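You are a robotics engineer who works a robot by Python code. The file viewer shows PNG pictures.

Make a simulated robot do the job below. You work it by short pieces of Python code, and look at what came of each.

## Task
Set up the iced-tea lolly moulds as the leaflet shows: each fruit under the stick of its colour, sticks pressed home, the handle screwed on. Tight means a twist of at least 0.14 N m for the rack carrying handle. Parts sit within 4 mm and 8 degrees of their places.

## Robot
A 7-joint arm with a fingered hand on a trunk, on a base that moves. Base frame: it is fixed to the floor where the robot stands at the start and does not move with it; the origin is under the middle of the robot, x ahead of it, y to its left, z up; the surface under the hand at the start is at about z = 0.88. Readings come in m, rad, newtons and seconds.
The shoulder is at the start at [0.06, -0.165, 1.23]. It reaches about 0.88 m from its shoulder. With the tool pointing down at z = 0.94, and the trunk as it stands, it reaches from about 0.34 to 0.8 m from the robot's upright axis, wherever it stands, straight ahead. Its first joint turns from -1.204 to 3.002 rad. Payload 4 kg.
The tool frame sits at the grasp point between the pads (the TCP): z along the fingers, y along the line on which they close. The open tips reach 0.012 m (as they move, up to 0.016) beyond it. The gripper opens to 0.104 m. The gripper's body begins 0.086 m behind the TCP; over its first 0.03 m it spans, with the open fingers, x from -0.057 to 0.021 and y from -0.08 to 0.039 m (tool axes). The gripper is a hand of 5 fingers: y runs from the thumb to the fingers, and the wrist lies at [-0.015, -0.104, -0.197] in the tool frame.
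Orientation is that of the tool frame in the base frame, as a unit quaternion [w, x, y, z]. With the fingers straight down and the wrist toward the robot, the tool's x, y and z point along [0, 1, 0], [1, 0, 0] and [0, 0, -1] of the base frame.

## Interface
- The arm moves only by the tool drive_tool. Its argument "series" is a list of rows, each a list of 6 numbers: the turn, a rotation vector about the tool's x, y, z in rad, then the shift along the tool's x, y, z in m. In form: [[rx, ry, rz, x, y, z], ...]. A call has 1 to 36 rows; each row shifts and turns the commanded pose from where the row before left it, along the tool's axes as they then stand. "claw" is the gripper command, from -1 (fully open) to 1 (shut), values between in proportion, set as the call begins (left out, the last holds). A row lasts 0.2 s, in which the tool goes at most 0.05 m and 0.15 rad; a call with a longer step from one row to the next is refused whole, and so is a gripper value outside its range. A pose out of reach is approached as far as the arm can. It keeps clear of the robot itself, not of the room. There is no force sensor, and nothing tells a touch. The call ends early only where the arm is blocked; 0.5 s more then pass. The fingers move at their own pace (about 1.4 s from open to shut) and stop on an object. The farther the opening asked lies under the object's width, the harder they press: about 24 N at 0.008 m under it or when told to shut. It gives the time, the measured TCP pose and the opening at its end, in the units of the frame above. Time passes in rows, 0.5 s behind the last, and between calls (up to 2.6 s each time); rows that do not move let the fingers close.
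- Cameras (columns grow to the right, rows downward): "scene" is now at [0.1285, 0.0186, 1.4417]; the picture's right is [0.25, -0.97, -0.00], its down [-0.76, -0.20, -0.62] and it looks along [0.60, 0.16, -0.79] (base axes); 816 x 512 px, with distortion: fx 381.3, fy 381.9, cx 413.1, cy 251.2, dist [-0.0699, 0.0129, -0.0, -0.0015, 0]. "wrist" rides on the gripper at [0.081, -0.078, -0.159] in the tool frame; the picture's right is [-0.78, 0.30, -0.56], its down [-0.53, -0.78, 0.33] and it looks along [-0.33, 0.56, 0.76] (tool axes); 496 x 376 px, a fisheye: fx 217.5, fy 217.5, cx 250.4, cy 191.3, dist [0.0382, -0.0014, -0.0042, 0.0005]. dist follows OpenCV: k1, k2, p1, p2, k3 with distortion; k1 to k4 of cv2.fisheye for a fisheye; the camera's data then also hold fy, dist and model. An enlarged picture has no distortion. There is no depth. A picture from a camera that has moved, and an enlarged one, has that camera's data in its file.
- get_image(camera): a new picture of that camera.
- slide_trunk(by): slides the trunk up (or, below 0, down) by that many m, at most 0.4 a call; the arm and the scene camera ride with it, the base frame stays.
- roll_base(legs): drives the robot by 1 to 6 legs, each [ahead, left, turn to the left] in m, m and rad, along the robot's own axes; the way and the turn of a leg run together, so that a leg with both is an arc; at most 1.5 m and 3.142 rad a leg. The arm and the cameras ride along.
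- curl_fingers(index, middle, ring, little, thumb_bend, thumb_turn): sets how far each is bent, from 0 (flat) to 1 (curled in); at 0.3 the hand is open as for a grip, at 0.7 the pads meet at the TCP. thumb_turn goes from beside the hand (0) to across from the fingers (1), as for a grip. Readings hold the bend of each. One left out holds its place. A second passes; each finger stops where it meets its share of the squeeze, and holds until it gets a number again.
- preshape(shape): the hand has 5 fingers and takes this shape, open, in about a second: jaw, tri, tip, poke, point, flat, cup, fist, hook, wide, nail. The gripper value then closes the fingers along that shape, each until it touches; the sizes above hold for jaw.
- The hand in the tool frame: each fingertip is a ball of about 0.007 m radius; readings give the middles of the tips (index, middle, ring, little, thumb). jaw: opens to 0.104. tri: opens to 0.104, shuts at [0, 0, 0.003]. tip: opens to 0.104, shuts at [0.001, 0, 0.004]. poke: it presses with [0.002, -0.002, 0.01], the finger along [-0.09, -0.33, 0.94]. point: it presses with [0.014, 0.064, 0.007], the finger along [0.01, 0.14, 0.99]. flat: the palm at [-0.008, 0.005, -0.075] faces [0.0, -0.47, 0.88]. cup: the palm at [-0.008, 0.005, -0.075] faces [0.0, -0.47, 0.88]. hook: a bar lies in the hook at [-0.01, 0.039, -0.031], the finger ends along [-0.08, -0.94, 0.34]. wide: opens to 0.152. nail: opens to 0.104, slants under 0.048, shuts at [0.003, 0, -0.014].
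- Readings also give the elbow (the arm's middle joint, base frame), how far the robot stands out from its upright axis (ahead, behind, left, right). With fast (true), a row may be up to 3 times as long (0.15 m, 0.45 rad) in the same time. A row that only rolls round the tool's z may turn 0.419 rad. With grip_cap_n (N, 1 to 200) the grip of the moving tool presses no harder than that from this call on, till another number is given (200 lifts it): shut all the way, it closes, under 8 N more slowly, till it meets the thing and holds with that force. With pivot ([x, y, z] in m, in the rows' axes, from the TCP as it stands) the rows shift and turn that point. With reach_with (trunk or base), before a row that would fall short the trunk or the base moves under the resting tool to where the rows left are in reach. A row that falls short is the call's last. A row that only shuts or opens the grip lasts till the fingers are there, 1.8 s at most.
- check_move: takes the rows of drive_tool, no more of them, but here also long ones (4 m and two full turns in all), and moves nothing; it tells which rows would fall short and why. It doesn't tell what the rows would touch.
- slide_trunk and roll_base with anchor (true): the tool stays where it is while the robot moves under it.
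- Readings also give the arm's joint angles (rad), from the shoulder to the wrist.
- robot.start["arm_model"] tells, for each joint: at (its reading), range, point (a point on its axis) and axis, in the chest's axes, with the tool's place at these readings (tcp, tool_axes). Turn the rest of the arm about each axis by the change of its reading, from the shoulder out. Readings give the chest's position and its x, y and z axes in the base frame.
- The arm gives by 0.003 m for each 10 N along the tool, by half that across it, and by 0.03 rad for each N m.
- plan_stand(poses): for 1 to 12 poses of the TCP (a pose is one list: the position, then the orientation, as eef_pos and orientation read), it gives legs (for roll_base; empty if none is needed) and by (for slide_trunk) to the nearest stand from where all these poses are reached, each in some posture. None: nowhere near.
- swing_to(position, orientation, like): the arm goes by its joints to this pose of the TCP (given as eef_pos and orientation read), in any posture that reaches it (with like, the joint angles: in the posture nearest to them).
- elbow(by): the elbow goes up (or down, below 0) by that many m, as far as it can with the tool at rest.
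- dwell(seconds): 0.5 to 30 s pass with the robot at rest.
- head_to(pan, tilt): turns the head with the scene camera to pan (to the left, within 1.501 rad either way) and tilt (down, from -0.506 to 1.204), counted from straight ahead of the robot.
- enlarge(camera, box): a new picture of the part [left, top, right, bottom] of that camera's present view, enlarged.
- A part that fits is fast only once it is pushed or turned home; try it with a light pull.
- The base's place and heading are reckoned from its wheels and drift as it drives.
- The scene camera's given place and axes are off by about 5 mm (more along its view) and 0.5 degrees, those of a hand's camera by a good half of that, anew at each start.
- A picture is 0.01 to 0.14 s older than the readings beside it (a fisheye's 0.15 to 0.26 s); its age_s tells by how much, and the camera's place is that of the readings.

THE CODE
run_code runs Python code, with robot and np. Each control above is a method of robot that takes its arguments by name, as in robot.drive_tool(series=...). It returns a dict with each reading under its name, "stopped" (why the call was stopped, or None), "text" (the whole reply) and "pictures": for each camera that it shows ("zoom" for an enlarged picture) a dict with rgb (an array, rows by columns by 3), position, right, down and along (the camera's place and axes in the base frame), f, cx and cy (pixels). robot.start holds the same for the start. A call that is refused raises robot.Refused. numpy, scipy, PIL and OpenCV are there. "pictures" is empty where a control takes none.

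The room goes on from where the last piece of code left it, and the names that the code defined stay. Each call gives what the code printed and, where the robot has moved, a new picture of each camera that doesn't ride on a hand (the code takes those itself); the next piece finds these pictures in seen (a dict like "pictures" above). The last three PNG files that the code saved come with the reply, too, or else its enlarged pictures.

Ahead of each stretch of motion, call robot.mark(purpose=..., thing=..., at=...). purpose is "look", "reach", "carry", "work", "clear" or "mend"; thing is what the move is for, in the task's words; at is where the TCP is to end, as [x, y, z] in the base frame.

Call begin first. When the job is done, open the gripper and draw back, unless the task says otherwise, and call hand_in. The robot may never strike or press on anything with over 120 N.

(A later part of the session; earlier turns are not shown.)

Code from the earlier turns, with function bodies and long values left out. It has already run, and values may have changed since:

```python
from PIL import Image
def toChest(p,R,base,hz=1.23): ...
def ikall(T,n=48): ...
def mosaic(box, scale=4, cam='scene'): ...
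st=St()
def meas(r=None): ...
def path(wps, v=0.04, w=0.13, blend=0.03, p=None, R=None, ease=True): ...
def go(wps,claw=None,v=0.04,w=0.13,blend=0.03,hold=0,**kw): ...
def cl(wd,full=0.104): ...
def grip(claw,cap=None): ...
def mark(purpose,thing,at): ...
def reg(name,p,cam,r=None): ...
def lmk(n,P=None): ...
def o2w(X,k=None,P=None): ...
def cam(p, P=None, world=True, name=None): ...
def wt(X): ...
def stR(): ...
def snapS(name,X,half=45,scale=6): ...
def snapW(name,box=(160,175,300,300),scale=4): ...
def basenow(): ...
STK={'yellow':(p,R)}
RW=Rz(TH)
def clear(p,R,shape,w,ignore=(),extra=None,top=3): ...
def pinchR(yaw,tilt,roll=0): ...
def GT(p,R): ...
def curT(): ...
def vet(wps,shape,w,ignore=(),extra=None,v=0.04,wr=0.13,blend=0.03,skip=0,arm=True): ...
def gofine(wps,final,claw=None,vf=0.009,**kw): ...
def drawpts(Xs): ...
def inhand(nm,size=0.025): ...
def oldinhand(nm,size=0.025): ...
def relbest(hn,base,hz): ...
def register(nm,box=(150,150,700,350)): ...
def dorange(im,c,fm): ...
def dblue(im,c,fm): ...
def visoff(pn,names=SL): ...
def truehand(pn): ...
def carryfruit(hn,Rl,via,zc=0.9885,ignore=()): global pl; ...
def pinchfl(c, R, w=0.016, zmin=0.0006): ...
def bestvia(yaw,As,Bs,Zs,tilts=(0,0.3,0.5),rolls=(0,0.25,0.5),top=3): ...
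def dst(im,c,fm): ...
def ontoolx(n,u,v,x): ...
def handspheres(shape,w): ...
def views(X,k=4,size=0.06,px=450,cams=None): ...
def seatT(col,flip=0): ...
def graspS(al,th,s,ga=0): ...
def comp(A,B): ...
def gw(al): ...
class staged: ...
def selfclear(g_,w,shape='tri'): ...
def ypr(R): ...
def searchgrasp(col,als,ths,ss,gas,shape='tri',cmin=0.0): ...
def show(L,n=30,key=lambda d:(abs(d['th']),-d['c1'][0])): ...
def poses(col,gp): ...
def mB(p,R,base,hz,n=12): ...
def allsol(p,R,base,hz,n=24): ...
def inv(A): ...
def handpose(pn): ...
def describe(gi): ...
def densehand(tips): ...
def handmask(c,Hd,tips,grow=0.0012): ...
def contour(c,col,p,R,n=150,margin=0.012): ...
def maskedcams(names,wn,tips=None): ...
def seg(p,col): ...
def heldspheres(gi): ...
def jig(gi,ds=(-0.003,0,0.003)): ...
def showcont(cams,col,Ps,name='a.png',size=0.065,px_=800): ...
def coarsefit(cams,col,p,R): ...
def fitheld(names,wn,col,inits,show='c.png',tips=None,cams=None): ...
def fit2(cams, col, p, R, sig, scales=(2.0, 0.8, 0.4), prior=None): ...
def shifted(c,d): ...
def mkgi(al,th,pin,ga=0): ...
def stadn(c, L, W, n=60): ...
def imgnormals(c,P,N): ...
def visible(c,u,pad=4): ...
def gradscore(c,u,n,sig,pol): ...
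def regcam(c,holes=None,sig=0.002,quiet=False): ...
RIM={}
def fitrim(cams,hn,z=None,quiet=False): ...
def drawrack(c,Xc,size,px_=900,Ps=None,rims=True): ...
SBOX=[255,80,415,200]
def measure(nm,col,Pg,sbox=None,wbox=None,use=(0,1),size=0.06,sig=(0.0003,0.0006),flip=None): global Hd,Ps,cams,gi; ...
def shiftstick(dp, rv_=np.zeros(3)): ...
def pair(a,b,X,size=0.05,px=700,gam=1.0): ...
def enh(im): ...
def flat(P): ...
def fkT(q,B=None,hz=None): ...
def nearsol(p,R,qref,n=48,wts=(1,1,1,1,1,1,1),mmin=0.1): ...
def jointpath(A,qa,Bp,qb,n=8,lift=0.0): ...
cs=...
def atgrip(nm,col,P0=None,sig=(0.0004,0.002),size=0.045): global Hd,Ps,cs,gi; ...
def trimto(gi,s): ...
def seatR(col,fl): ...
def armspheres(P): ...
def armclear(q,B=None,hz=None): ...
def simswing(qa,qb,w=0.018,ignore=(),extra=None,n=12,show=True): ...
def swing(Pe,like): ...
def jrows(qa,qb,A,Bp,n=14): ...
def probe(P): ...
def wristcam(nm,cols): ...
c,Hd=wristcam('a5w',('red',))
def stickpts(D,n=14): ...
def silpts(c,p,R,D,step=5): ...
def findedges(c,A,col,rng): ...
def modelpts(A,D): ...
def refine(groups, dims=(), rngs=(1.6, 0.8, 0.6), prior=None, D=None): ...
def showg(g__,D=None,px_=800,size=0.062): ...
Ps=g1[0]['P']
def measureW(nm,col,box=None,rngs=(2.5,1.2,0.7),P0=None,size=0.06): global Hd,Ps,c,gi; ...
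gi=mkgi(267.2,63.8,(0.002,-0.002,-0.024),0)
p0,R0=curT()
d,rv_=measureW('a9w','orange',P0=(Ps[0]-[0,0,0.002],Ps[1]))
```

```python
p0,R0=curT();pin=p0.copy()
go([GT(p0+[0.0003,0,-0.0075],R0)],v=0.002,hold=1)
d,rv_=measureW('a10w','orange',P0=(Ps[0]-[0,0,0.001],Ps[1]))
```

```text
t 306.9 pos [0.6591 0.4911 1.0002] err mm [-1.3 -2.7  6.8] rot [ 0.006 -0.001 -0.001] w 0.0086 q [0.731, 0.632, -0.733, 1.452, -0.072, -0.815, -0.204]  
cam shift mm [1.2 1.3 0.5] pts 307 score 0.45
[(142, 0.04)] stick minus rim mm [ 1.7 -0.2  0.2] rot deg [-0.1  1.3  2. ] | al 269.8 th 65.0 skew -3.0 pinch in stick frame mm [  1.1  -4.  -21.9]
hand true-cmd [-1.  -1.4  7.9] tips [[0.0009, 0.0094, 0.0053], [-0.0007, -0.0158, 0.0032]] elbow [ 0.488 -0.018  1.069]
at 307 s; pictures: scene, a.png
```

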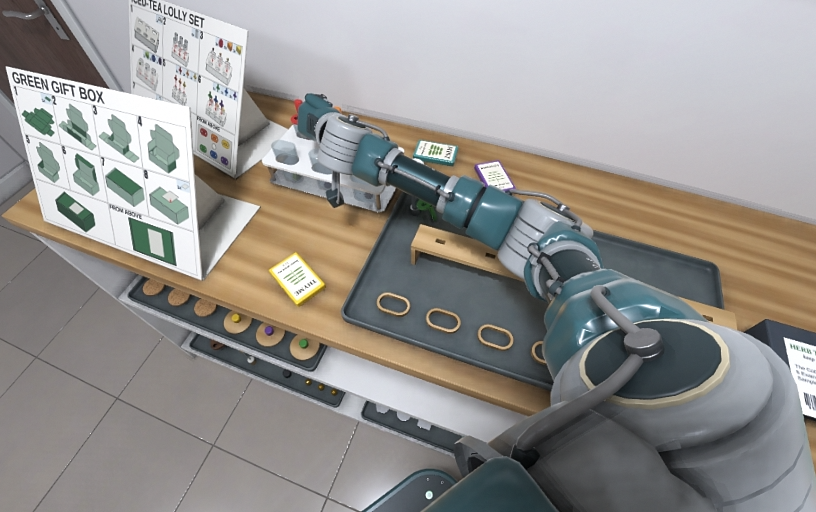

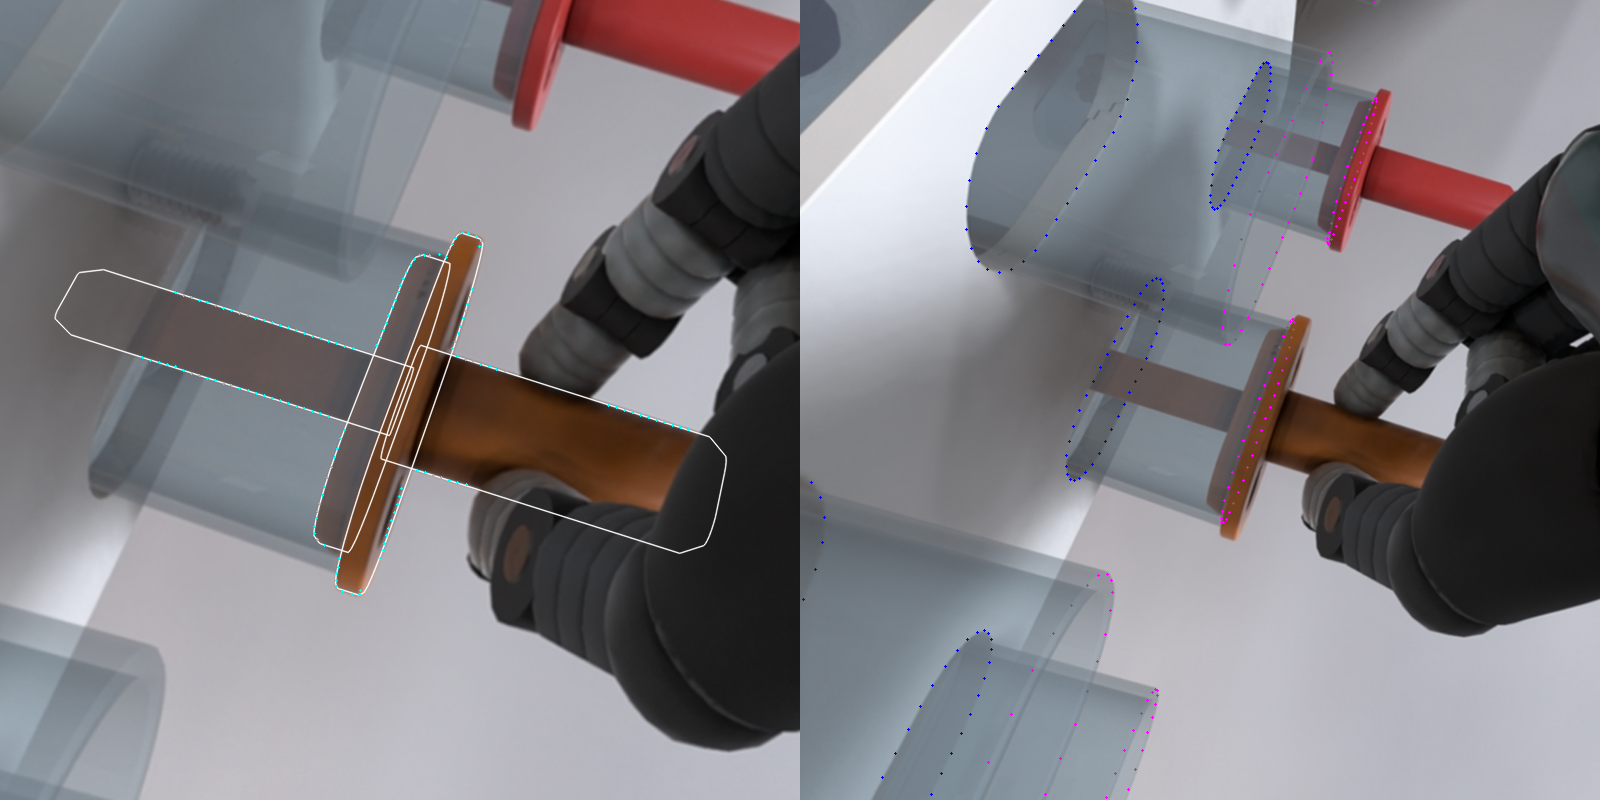

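```python
go([GT(pin+[0.0005,0,0.0035],R0)],v=0.004)
d,rv_=measureW('a11w','orange',P0=(Ps[0]+[0,0,0.003],Ps[1]))
```

```text
t 308.2 pos [0.6601 0.4933 1.0074] err mm [-0.5 -0.5  3. ] rot [ 0.001  0.003 -0.002] w 0.0072 q [0.744, 0.637, -0.735, 1.466, -0.049, -0.836, -0.218]  
cam shift mm [0.4 1.1 0.1] pts 300 score 0.44
[(151, 0.04)] stick minus rim mm [1.1 0.8 4.4] rot deg [-0.   2.5  0.4] | al 268.1 th 65.8 skew -2.7 pinch in stick frame mm [  1.3  -4.1 -23.5]
hand true-cmd [-1.4 -0.1  2.7] tips [[0.0009, 0.0094, 0.0053], [0.0009, -0.0176, 0.003]] elbow [ 0.488 -0.016  1.07 ]
at 308 s; pictures: scene, a.png
```

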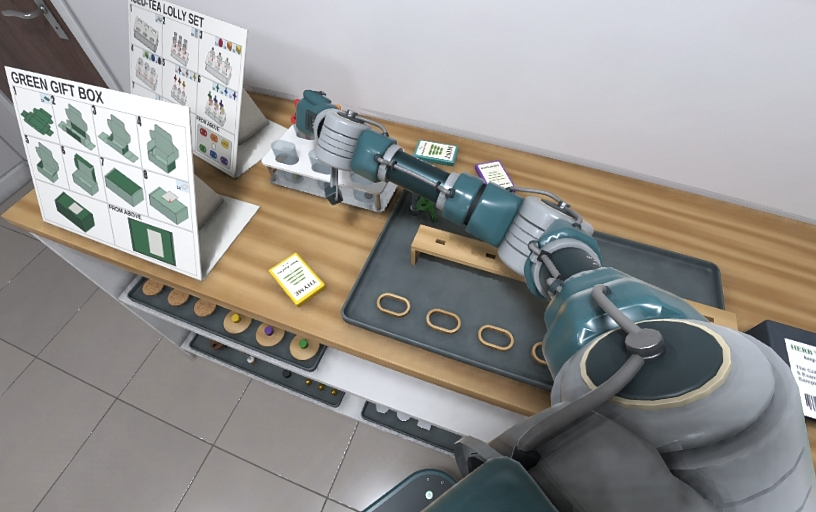

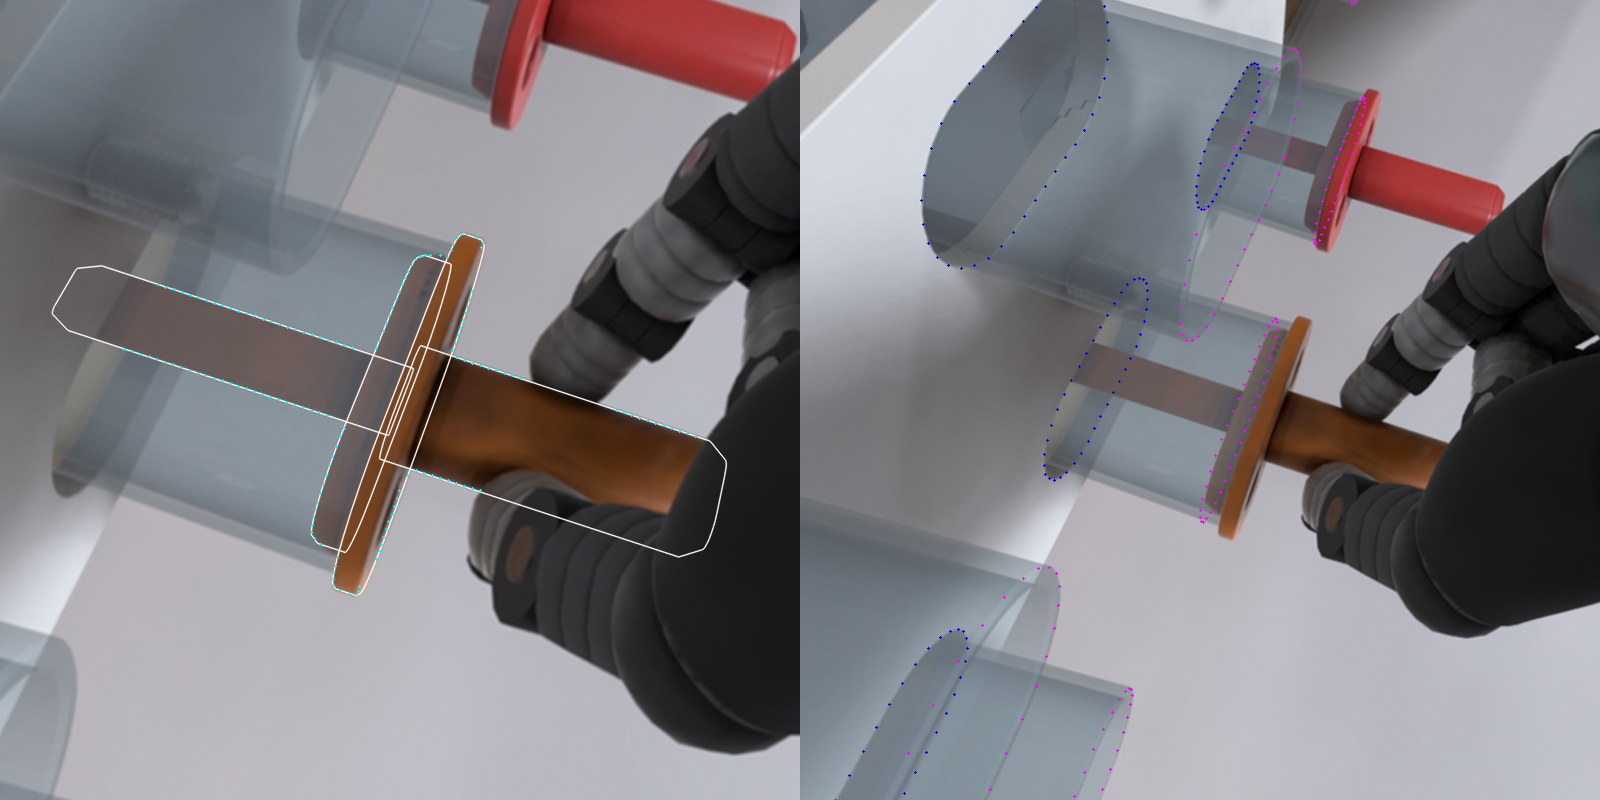

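```python
go([shiftstick(np.r_[-0.0014,-0.0012,-0.0058],-rv_*0.5)],v=0.003,w=0.02)
mark('clear','orange stick',GT(curT()[0]+[-0.04,0,0.06],curT()[1])[0])
grip(cl(0.036),cap=12)
d,rv_=measureW('a12w','orange',P0=(RIM['BM'],RW@seatT('orange',0)[1]))
STK['orange']=Ps;print('minus hole',wt(Ps[0]-lmk('BM'))*1000)
```

```text
t 309.5 pos [0.6573 0.4904 1.0033] err mm [-1.5 -2.   4.8] rot [0.    0.002 0.002] w 0.0069 q [0.726, 0.632, -0.733, 1.468, -0.096, -0.827, -0.202]  
t 311.2 pos [0.6569 0.4902 1.0008] err mm [-1.9 -2.2  2.3] rot [-0.001  0.003  0.003] w 0.0352 q [0.724, 0.632, -0.735, 1.468, -0.096, -0.827, -0.201]  
bend [0.55, 0.93, 0.96, 0.97, 0.57, 1.0] tips [[0.0001, 0.0259, 0.0034], [-0.0091, -0.0046, -0.0466], [-0.0249, -0.0064, -0.0571], [-0.0363, -0.0067, -0.0628], [0.0001, -0.0261, 0.003]]
cam shift mm [ 0.9  0.6 -0. ] pts 310 score 0.46
[(177, 0.04)] stick minus rim mm [-1.7 -0.  -0. ] rot deg [-1.3  2.8 -1.5] | al 266.2 th 67.5 skew -3.8 pinch in stick frame mm [ -0.3  -3.2 -22.8]
hand true-cmd [-1.3 -0.8  3.4] tips [[0.0001, 0.0259, 0.0034], [0.0001, -0.0261, 0.003]] elbow [ 0.487 -0.016  1.066]
minus hole [-0.9631  0.9734 34.7714]
at 311 s; pictures: scene, a.png
```

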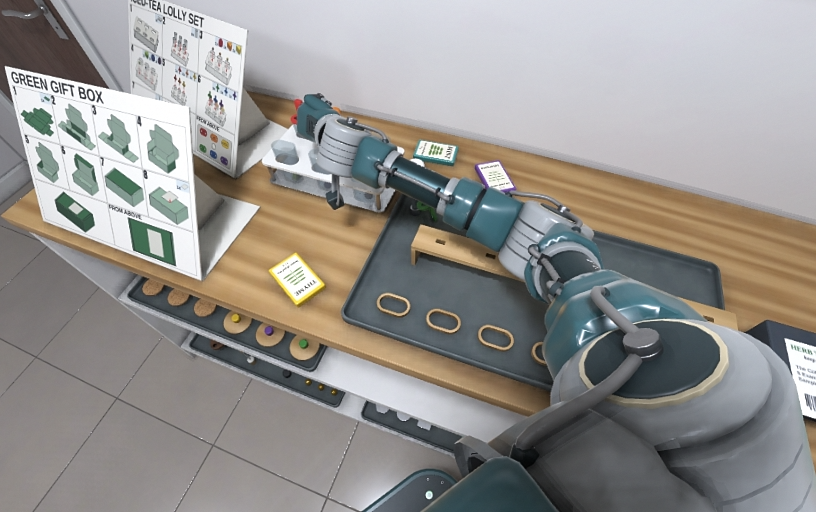

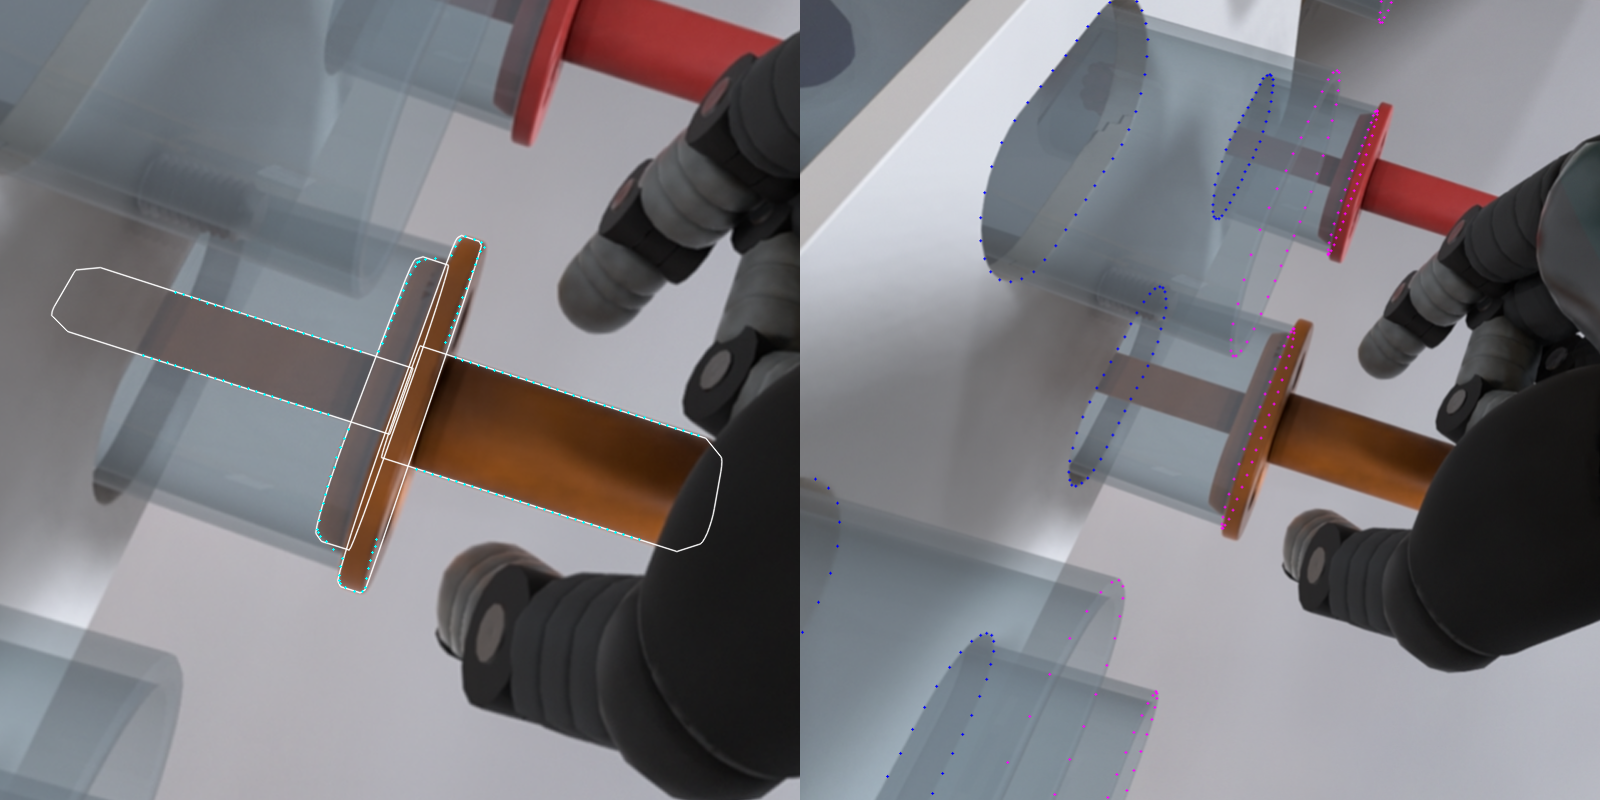

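```python
g1,_,info=refine([dict(cams=[cam('Z1'),cam('J1w'),cam('N3'),cam('H0w')],col='yellow',P=STK['yellow'],sig=(0.0003,0.002,0.001,0.002))],rngs=(3,1.5,0.8));p,R=g1[0]['P'];print(wt(p),wt(R[:,2]),wt(R[:,0]),info,(g1[0]['nu']*1000).round(1).tolist())
Image.fromarray(showg(g1[0],px_=450)).save('a.png')
STK['yellow']=flat((p,R))
B=basenow();hz=st.r['chest position'][2]
for th in (48,60):
    pk,plc=poses('yellow',(270,th,0.025,0,0));print(th,ypr(pk[1]),clear(*pk,'tip',0.032,top=3));allsol(*pk,B,hz,14);print('  place');allsol(*plc,B,hz,14)
```

```text
[0.6722 0.0587 0.9029] [-0.9132  0.2867 -0.2895] [0.2955 0.9552 0.0135] [(104, 0.08), (147, 0.04), (168, 0.05), (135, 0.09)] [[-0.0, 0.0, 0.0], [0.5, 0.0, -0.6], [0.1, -0.2, -0.2], [0.5, -0.1, -0.5]]
48 (73, 25, 0) [(4.6, 'rim', 'index'), (6.0, 'yellow stick', 'thumb'), (15.8, 'rosemary', 'index')]
      [ 1.61  1.39 -2.28  1.13 -0.29  0.92  2.01] 0.29 elbow z 1.26
      [ 0.32  1.36 -0.63  1.13 -0.81  1.05  2.27] 0.74 elbow z 1.2
      [ 0.32  1.36 -0.63  1.13  2.34 -1.05 -0.88] 0.53 elbow z 1.2
  place
      [ 1.51  1.02 -1.85  1.6  -2.69  0.7  -2.8 ] 0.17 elbow z 1.25
      [ 1.51  1.02 -1.85  1.6   0.45 -0.7   0.34] 0.71 elbow z 1.25
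      [ 0.93  0.98 -1.04  1.6   0.45 -0.85 -0.08] 0.91 elbow z 1.16
      [ 0.61  0.75 -0.46  1.6   0.38 -0.98 -0.46] 0.91 elbow z 1.07
      [ 0.51  0.45 -0.08  1.6   0.26 -1.09 -0.83] 0.85 elbow z 1.01
      [ 0.53  0.14  0.24  1.6   0.11 -1.15 -1.19] 0.54 elbow z 0.99
60 (73, 13, 0) [(4.4, 'rim', 'index'), (6.0, 'yellow stick', 'thumb'), (15.7, 'floor', 'index')]
  place
      [ 1.49  0.99 -1.93  1.65  0.11 -0.83  0.53] 0.64 elbow z 1.25
      [ 0.91  0.98 -1.12  1.65  0.11 -0.87  0.08] 0.86 elbow z 1.15
      [ 0.55  0.76 -0.53  1.65  0.09 -0.9  -0.35] 0.86 elbow z 1.06
      [ 0.42  0.45 -0.14  1.65  0.06 -0.93 -0.78] 0.86 elbow z 1.0
      [ 0.43  0.14  0.18  1.65  0.02 -0.94 -1.2 ] 0.54 elbow z 0.97
at 311 s; pictures: a.png
```

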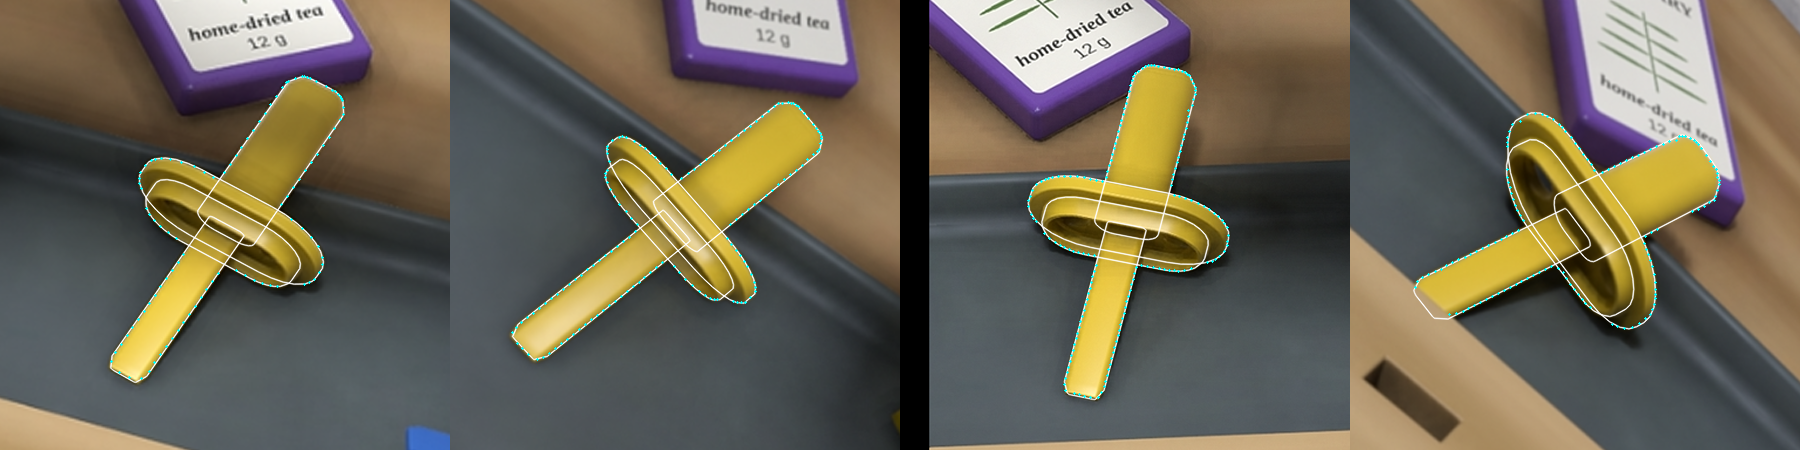

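```python
gp=(270,48,0.025,0,0);(pg,Rg),plc=poses('yellow',gp);gi=inv(graspS(*gp[:4]));pl,Rl=plc
p0,R0=curT();pre=pg-Rg[:,2]*0.026
wps=[GT(p0+[-0.03,0,0.03],R0),GT(p0+[-0.035,-0.03,0.085],pinchR(np.radians(88),-0.95,0)),GT([0.71,0.2,1.085],pinchR(np.radians(80),-0.4,0)),GT([0.725,0.065,1.02],pinchR(np.radians(74),0.25,0)),GT(pg-Rg[:,2]*0.05,Rg)]
ok=vet(wps+[GT(pre,Rg),GT(pg,Rg)],'tip',0.032,wr=0.14,v=0.045)
back=[GT(pg+[0,0,0.05],Rg),GT([0.73,0.1,1.04],pinchR(np.radians(78),0.1,0)),GT([0.73,0.23,1.1],pinchR(np.radians(86),-0.55,0)),GT(pl+[0,0,0.085],Rl),GT(pl,Rl)]
P=path(wps+[GT(pg,Rg)],0.045,0.14,0.03);P2=path(back,0.04,0.14,0.02,p=P[-1][0],R=P[-1][1])
for o in probe(P): print(o)
for o in probe(P+P2): print(o)
```

```text
15 rows; least clearances [((4.6, 'rim', 'index'), 14), ((11.1, 'yellow stick', 'thumb'), 13), ((13.2, 'orange stick', 'thumb'), 0)]
every row is in reach

(15, 'every row is in reach')
(15, 'would fall short: row 23 (row 23: joint 7 at its end (1 is at the shoulder); short by 0.011 m and 0.314 rad; a')
(15, 'every row is in reach')
(15, 'every row is in reach')
at 311 s; pictures: scene
```

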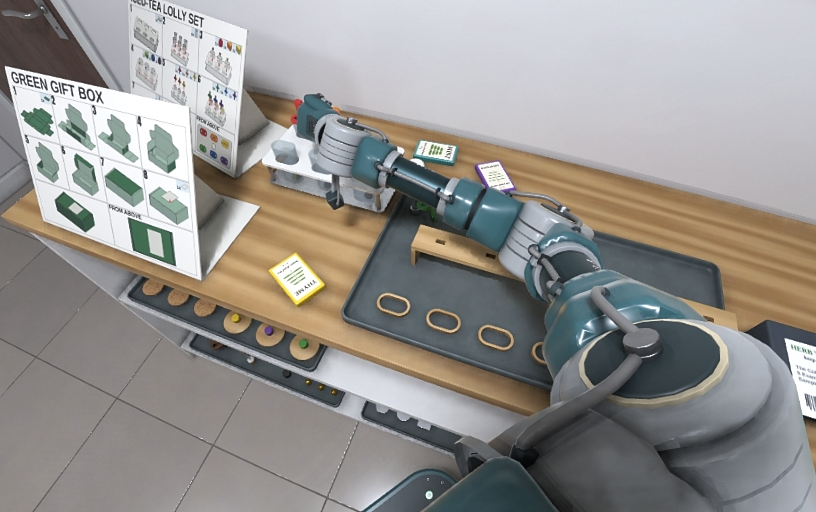

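```python
mark('reach','yellow stick',GT(pg,Rg)[0])
gofine(wps,[GT(pre,Rg)],claw=cl(0.032),w=0.14,v=0.045)
def atgrip(nm,col,P0=None,sig=(0.0003,0.002),rngs=(4,2,1,0.7),use=(0,1),zfix=None):
    global cs,Hd,gi,Ps,errH
    P0=P0 or STK[col];Xg=P0[0]-P0[1][:,2]*0.005
    snapS(nm,Xg,half=42);snapW(nm+'w',(140,140,330,320),4);cs,Hd=maskedcams((nm,nm+'w'),nm+'w')
    g1,_,info=refine([dict(cams=[cs[i] for i in use],col=col,P=P0,sig=[sig[i] for i in use])],rngs=rngs);g__=g1[0];Ps=g__['P'];nu=g__['nu'][-1];gi=comp(inv(Hd),(Ps[0]+nu,Ps[1]))
    tips=np.array(st.r['fingertips'])[[0,4]];T_=(tips-gi[0])@gi[1];errH=wt(Hd[0]-nu)-curT()[0]
    print(info,wt(Ps[0]),describe(gi),'tips in stick frame',(T_*1000).round(1).tolist(),'nu',(nu*1000).round(1),'true-cmd',(errH*1000).round(1),'elbow',wt(o2w(st.r['elbow'])).round(2))
    Image.fromarray(showg(g__)).save('c.png')
atgrip('b1','yellow')
```

```text
t 315.3 pos [0.6935 0.1276 0.9381] err mm [-0.7 -1.1  1.8] rot [-0.002  0.002  0.002] w 0.0324 q [0.035, 1.108, 0.173, 1.194, 1.794, -1.36, -0.665]  
[(168, 0.06), (194, 0.06)] [0.6725 0.0585 0.9023] al 270.9 th 47.8 skew 0.2 pinch in stick frame mm [ -1.1 -21.1 -41.3] tips in stick frame [[23.2, -19.8, -41.2], [-23.4, -21.8, -42.3]] nu [-1.1  0.7  1.2] true-cmd [-0.9 -0.3  1.2] elbow [ 0.48 -0.23  1.12]
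at 315 s; pictures: scene, c.png
```

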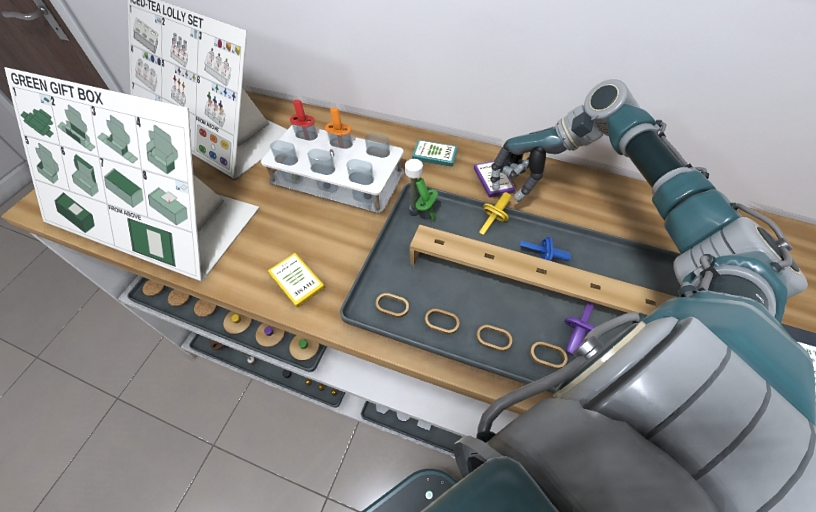

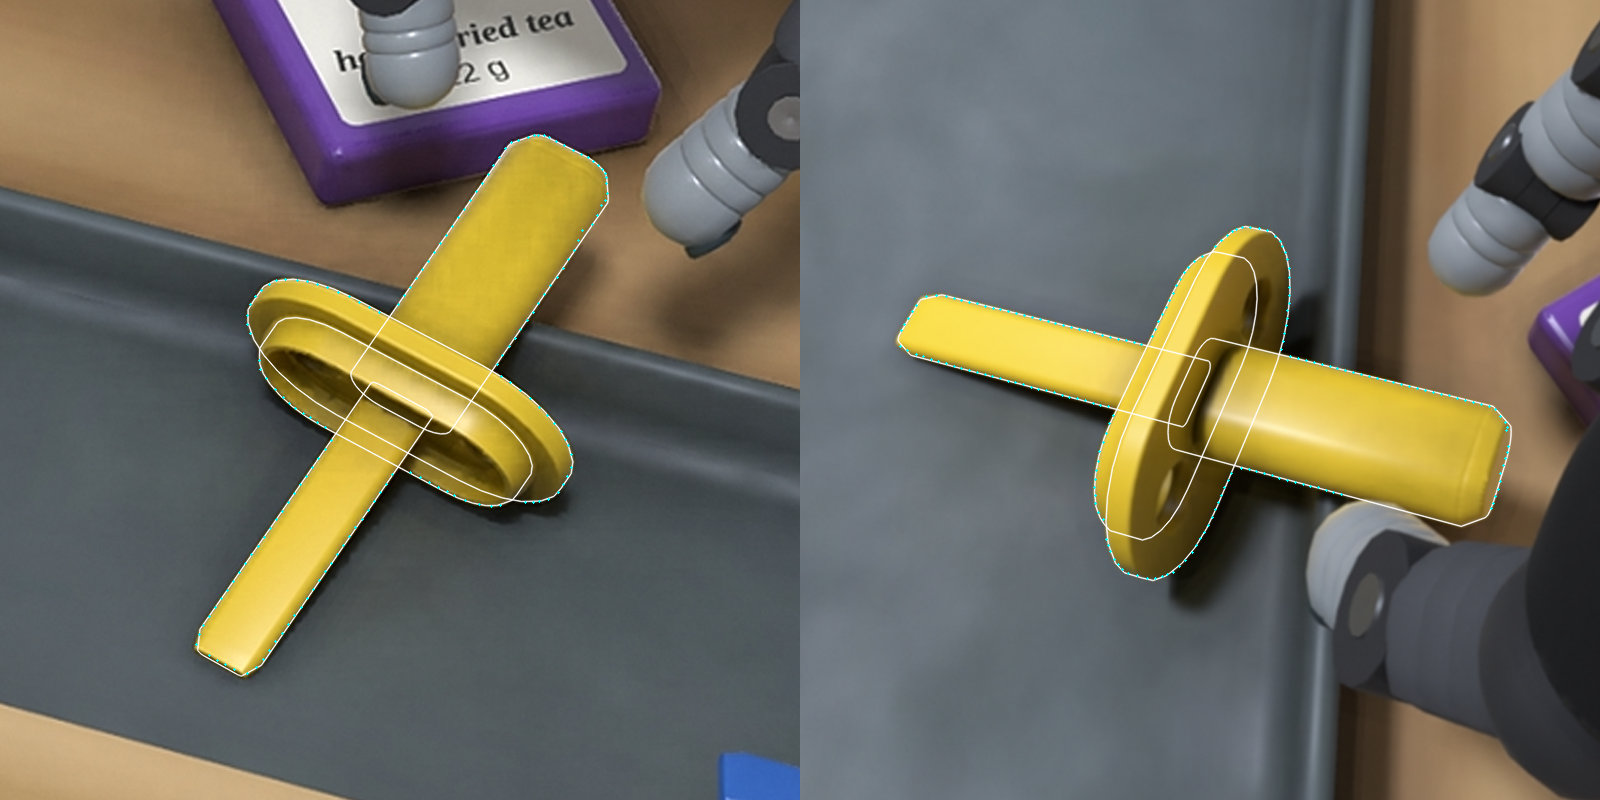

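```python
def pinchto(gi,tgt):
    c=gi[1].T@(np.array([0.0003,-0.0013,0.0035])-gi[0]);p0,R0=curT();return p0+R0@gi[1]@(np.array(tgt)-c)
STK['yellow']=flat(Ps)
tgt=pinchto(gi,(0,0.0008,-0.024));print(tgt-pg)
go([GT(tgt-Rg[:,2]*0.012,Rg),GT(tgt,Rg)],v=0.008,blend=0.002)
atgrip('b2','yellow',rngs=(2,1,0.7))
reg('b2r',mosaic(SBOX,6),'scene');c=cam('b2r');c['cols']=('red',);c=regcam(c)
for hn in ('BR','FL','FM','FR'): RIM[hn]=fitrim([c],hn)
```

```text
[ 0.0013  0.0011 -0.0025]
t 316.7 pos [0.6839 0.1306 0.912 ] err mm [-0.6 -1.5  1.6] rot [-0.002  0.002  0.002] w 0.0324 q [0.016, 1.068, 0.162, 1.196, 1.773, -1.325, -0.686]  
[(165, 0.06), (217, 0.03)] [0.6724 0.0585 0.9024] al 270.8 th 47.8 skew 0.1 pinch in stick frame mm [ -0.9   0.5 -25.4] tips in stick frame [[23.4, 1.8, -25.4], [-23.3, -0.1, -26.4]] nu [-0.2  0.8  1.3] true-cmd [-0.1 -1.7  2. ] elbow [ 0.47 -0.23  1.11]
cam shift mm [ 0.4  0.6 -0.1] pts 360 score 0.75
BR rim minus hole mm [-0.2 -0.5] score 0.68 1
FL rim minus hole mm [-0.3 -0.3] score 0.76 1
FM rim minus hole mm [1.2 0.2] score 0.8 1
FR rim minus hole mm [-0.6 -0.3] score 0.74 1
at 317 s; pictures: scene, c.png
```

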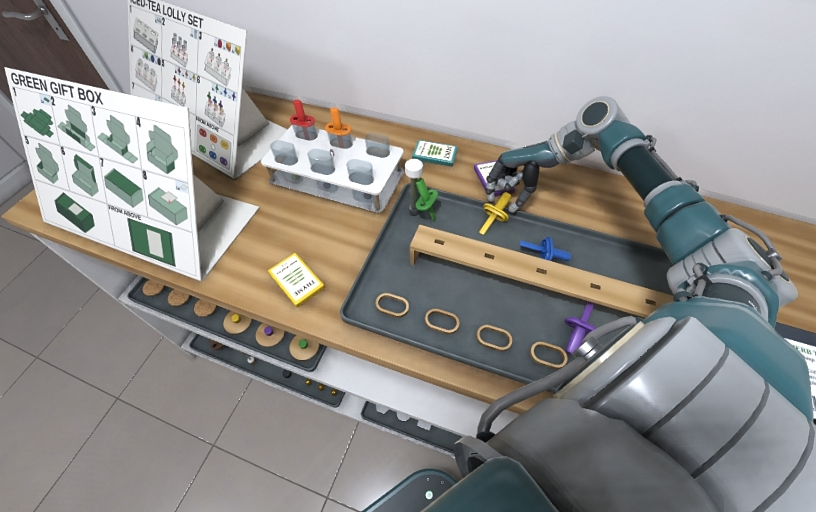

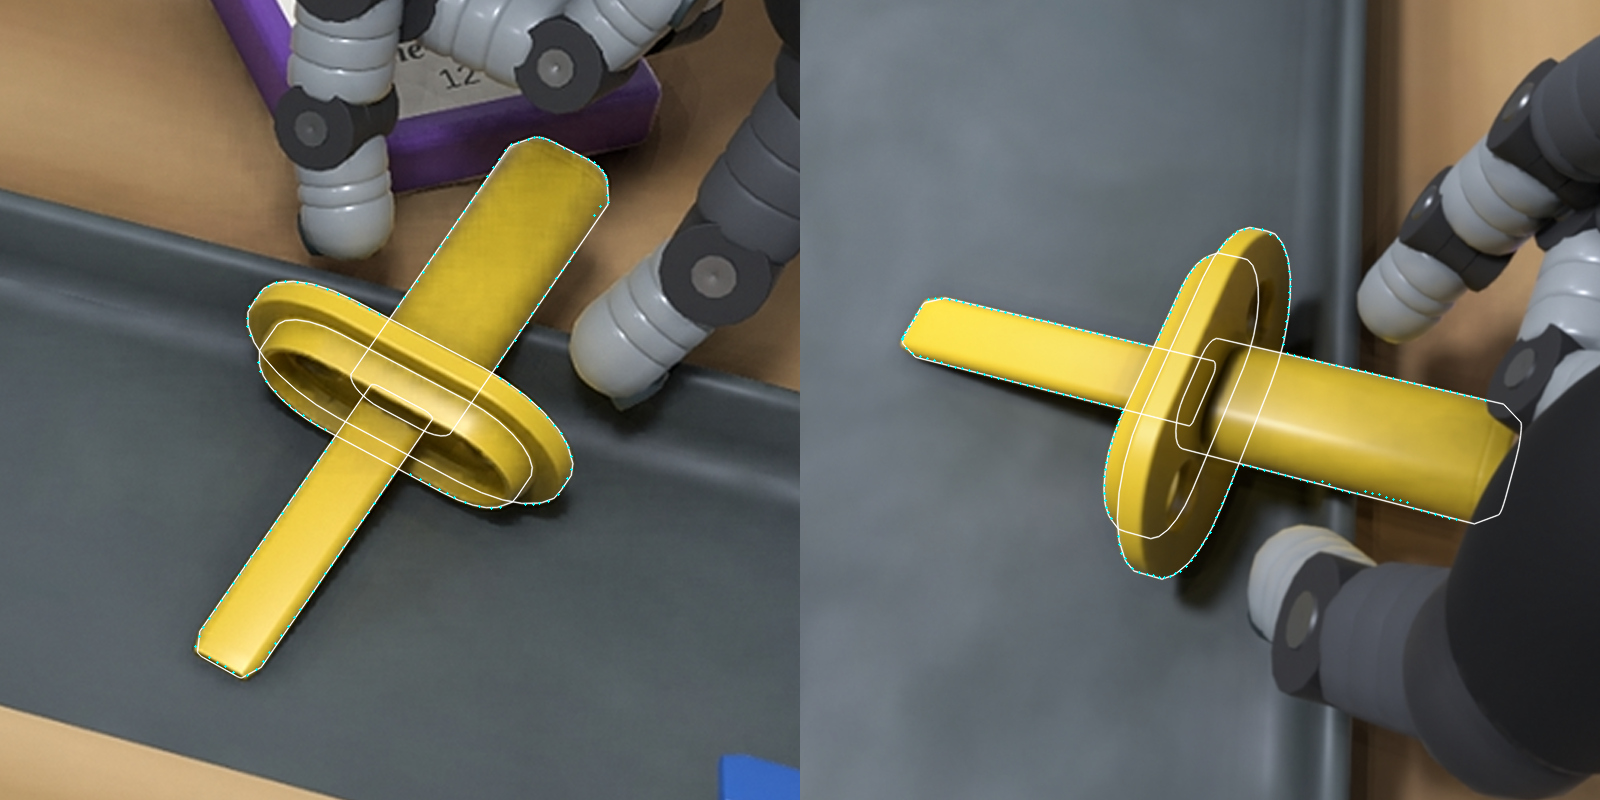

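```python
grip(1,cap=12)
mark('carry','yellow stick',GT(pl,Rl)[0])
go([GT(tgt+[0,0.003,0.05],Rg)],v=0.018)
P0=comp((o2w(meas()[0]),stR().T@meas()[1]),mkgi(270.8,47.8,(0,0,-0.025)))
atgrip('b3','yellow',P0)
ex=heldspheres(gi);pl,Rl=comp(seatR('yellow',0),inv(gi));print(pl,ypr(Rl))
wps=[GT([0.725,0.11,1.045],pinchR(np.radians(78),0.1,0)),GT([0.73,0.23,1.1],pinchR(np.radians(86),-0.55,0)),GT(pl+[0,-0.005,0.085],Rl),GT(pl+[0,0,0.065],Rl)];fin=[GT(pl+[0,0,0.03],Rl)]
ok=vet(wps+fin,'tip',0.018,ignore=('yellow stick','mould BR'),extra=ex,wr=0.12,v=0.04,blend=0.015)
for o in probe(path(wps+fin,0.04,0.12,0.015)): print(o)
```

```text
t 318.0 pos [0.6845 0.13   0.9133] err mm [ 0.  -2.1  2.9] rot [-0.     0.002  0.001] w 0.0142 q [0.016, 1.068, 0.164, 1.196, 1.775, -1.325, -0.688]  
bend [0.66, 0.94, 0.96, 0.97, 0.63, 1.0] tips [[0.0012, 0.0111, 0.004], [-0.0093, -0.004, -0.0498], [-0.0259, -0.0064, -0.0568], [-0.036, -0.008, -0.0641], [0.0005, -0.0162, 0.0026]]
t 319.3 pos [0.6828 0.133  0.961 ] err mm [-1.3 -2.   0.6] rot [-0.004  0.     0.002] w 0.0126 q [-0.012, 1.129, 0.227, 1.281, 1.798, -1.363, -0.588]  
[(150, 0.07), (180, 0.05)] [0.6713 0.0608 0.9501] al 270.5 th 46.3 skew -2.3 pinch in stick frame mm [ -0.4   0.4 -25.3] tips in stick frame [[13.8, 0.3, -25.3], [-14.8, 0.3, -25.4]] nu [ 0.  -0.6  0.8] true-cmd [-1.1 -0.7  0.4] elbow [ 0.48 -0.23  1.13]
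[0.7167 0.3258 1.0052] (87, -46, -3)
14 rows; least clearances [((10.0, 'rack', 'held'), 13), ((26.8, 'rack', 'held'), 12), ((44.8, 'handle', 'held'), 6)]
every row is in reach

(14, 'every row is in reach')
(14, 'every row is in reach')
at 319 s; pictures: scene, c.png
```

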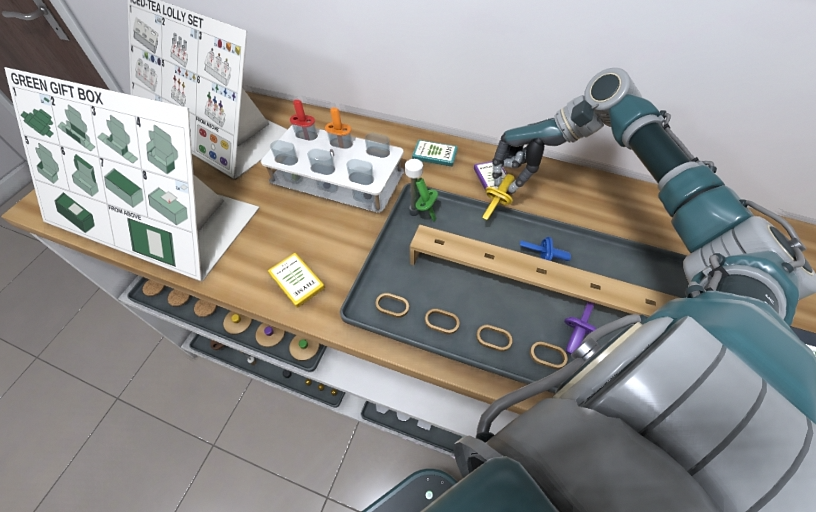

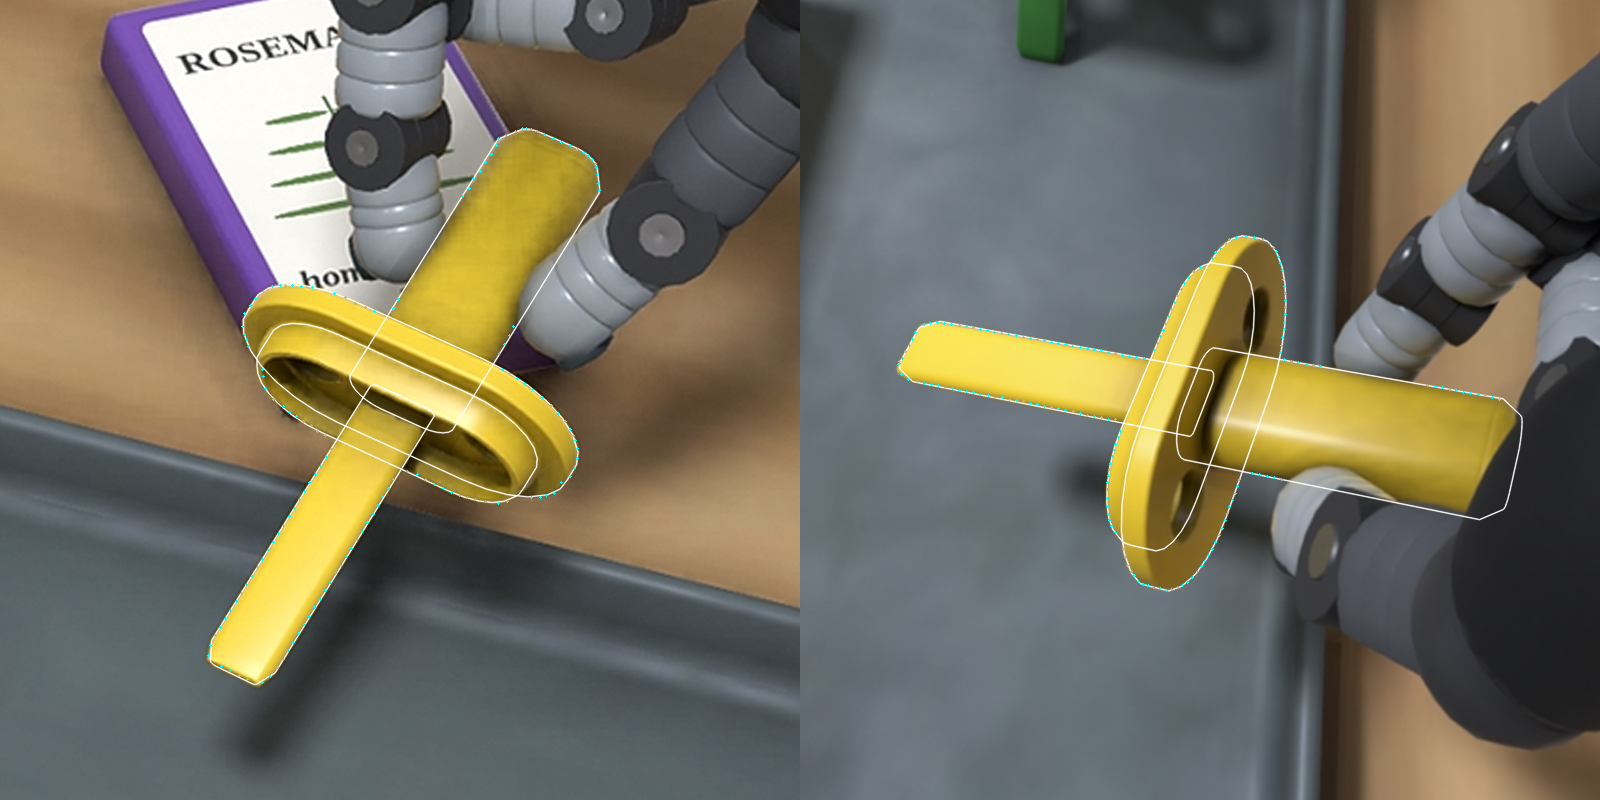

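```python
def swivels(p,R,fam=lambda q:True,n=36):
    out=[]
    for x in ikall(toChest(p,R,basenow(),st.r['chest position'][2]),n):
        if fam(x[0]): out.append((x[0].round(2).tolist(),fkT(x[0])[2][3].round(2).tolist(),armclear(x[0])))
    return out
o=swivels(pl,Rl,lambda q:q[5]<0 and -1.2<q[2]<1.2 and q[0]>-0.3)
for x in o: print(x)
```

```text
([1.04, 1.02, -1.19, 1.6, 0.47, -0.79, 0.04], [0.54, -0.1, 1.18], (96, 'handle'))
([0.85, 0.96, -0.91, 1.6, 0.46, -0.84, -0.12], [0.52, -0.1, 1.14], (91, 'handle'))
([0.7, 0.87, -0.67, 1.6, 0.44, -0.9, -0.27], [0.51, -0.09, 1.11], (87, 'handle'))
([0.61, 0.77, -0.47, 1.6, 0.41, -0.95, -0.42], [0.49, -0.08, 1.07], (62, 'stand'))
([0.55, 0.66, -0.31, 1.6, 0.37, -1.0, -0.56], [0.47, -0.06, 1.05], (41, 'stand'))
([0.51, 0.54, -0.16, 1.6, 0.33, -1.05, -0.7], [0.44, -0.04, 1.02], (34, 'stand'))
([0.5, 0.42, -0.03, 1.6, 0.28, -1.08, -0.84], [0.42, -0.02, 1.01], (40, 'rings'))
([0.5, 0.3, 0.09, 1.6, 0.22, -1.12, -0.98], [0.39, 0.01, 0.99], (29, 'rings'))
([0.52, 0.18, 0.21, 1.6, 0.16, -1.14, -1.12], [0.37, 0.04, 0.99], (21, 'rim'))
([0.55, 0.06, 0.33, 1.6, 0.1, -1.16, -1.26], [0.35, 0.07, 0.99], (23, 'rim'))
([0.6, -0.05, 0.46, 1.6, 0.04, -1.17, -1.4], [0.32, 0.1, 1.0], (36, 'rim'))
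([0.66, -0.16, 0.59, 1.6, -0.02, -1.17, -1.54], [0.31, 0.13, 1.01], (56, 'rim'))
([0.74, -0.25, 0.73, 1.6, -0.08, -1.16, -1.68], [0.29, 0.16, 1.03], (79, 'floor'))
([0.83, -0.34, 0.88, 1.6, -0.15, -1.15, -1.82], [0.28, 0.19, 1.06], (90, 'handle'))
at 319 s; pictures: none, as the robot has not moved
```

```python
gofine(wps,fin,v=0.04,w=0.12,blend=0.015,vf=0.012)
print(armclear(np.array(st.r['joint angles'])))
d,rv_=measureW('b4w','yellow',rngs=(3.5,2,1,0.7))
```

```text
t 323.0 pos [0.6698 0.4038 1.037 ] err mm [-1.9 -1.7  1.8] rot [-0.005  0.003 -0.004] w 0.0125 q [0.672, 0.848, -0.529, 1.693, 0.452, -1.033, -0.349]  
(84, 'stand')
cam shift mm [ 1.7 -0.7  2.8] pts 300 score 0.69
[(150, 0.06)] stick minus rim mm [-1.2  0.7 35. ] rot deg [ 2.4  1.5 -2.7] | al 267.8 th 47.5 skew 0.3 pinch in stick frame mm [ -0.4  -0.2 -26.1]
hand true-cmd [-1.2 -0.4  5.8] tips [[0.0009, 0.0129, 0.0037], [0.0011, -0.0148, 0.0026]] elbow [ 0.507 -0.087  1.097]
at 323 s; pictures: scene, a.png
```

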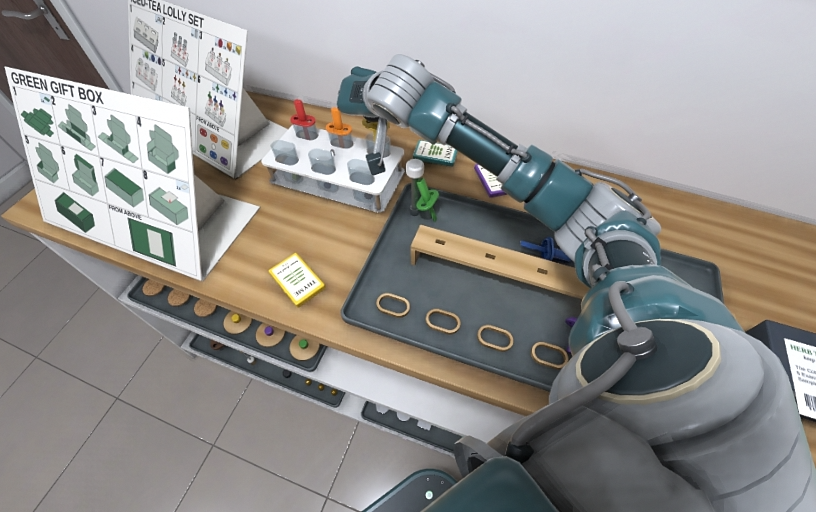

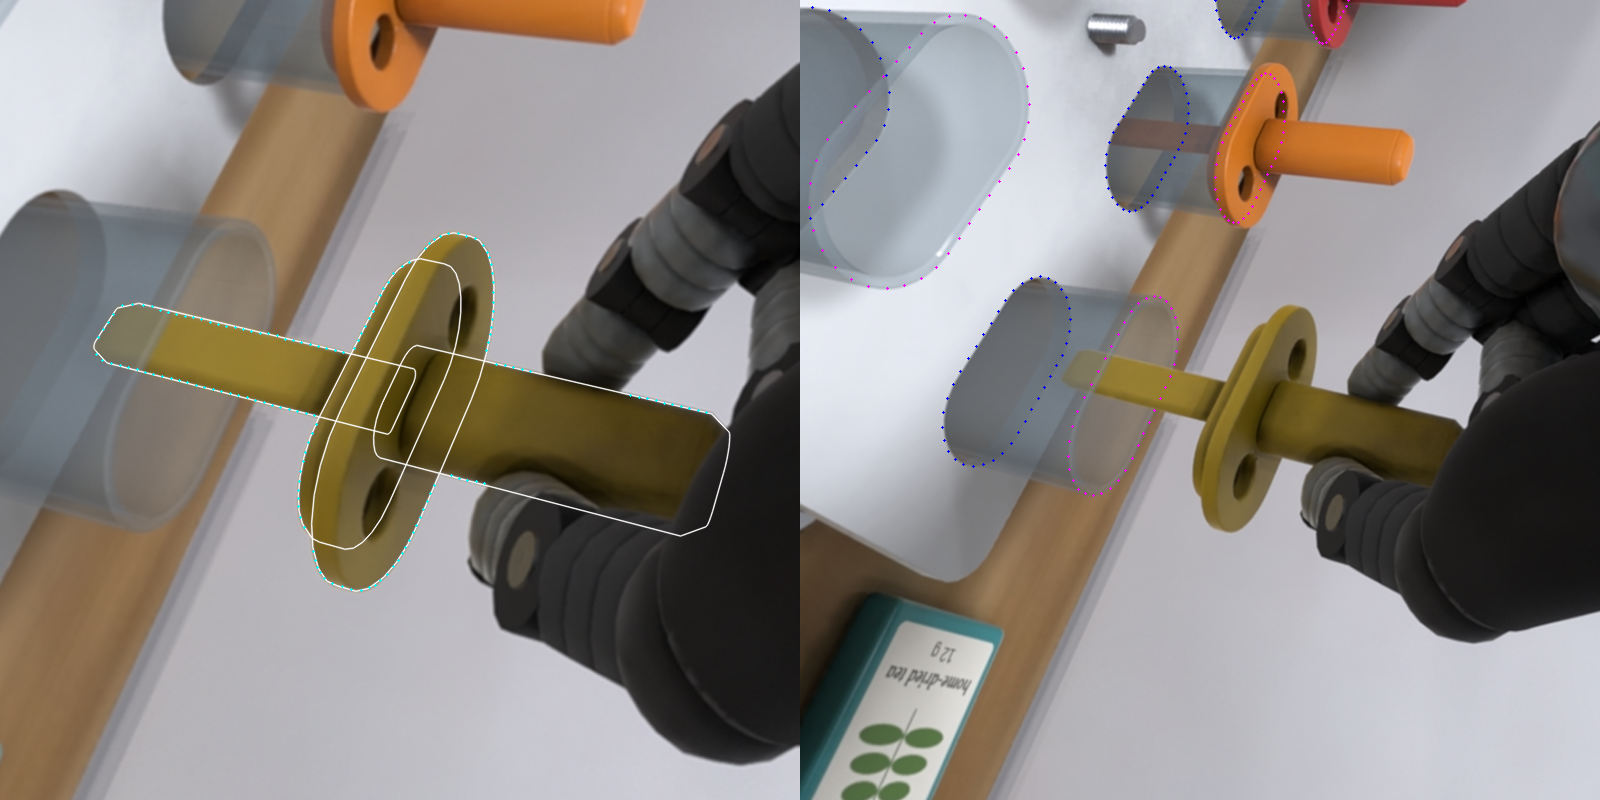

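```python
gofine([shiftstick(np.r_[-d[:2],0.02-d[2]],-rv_)],[shiftstick(np.r_[-d[:2],0.009-d[2]],-rv_)],v=0.012,w=0.03,vf=0.005)
d,rv_=measureW('b5w','yellow')
```

```text
t 324.9 pos [0.6713 0.4041 1.0133] err mm [-0.9 -1.8  4.2] rot [ 0.004 -0.001 -0.003] w 0.0125 q [0.641, 0.853, -0.557, 1.665, 0.445, -0.963, -0.396]  
cam shift mm [0.8 1.3 0.6] pts 269 score 0.65
[(149, 0.05)] stick minus rim mm [1.  0.7 8.1] rot deg [ 0.3  0.1 -0.9] | al 266.9 th 47.8 skew 0.2 pinch in stick frame mm [ -0.3   0.1 -25.9]
hand true-cmd [0.2 0.2 4.7] tips [[0.0009, 0.0129, 0.0037], [0.0011, -0.0148, 0.0026]] elbow [ 0.504 -0.093  1.093]
at 325 s; pictures: scene, a.png
```

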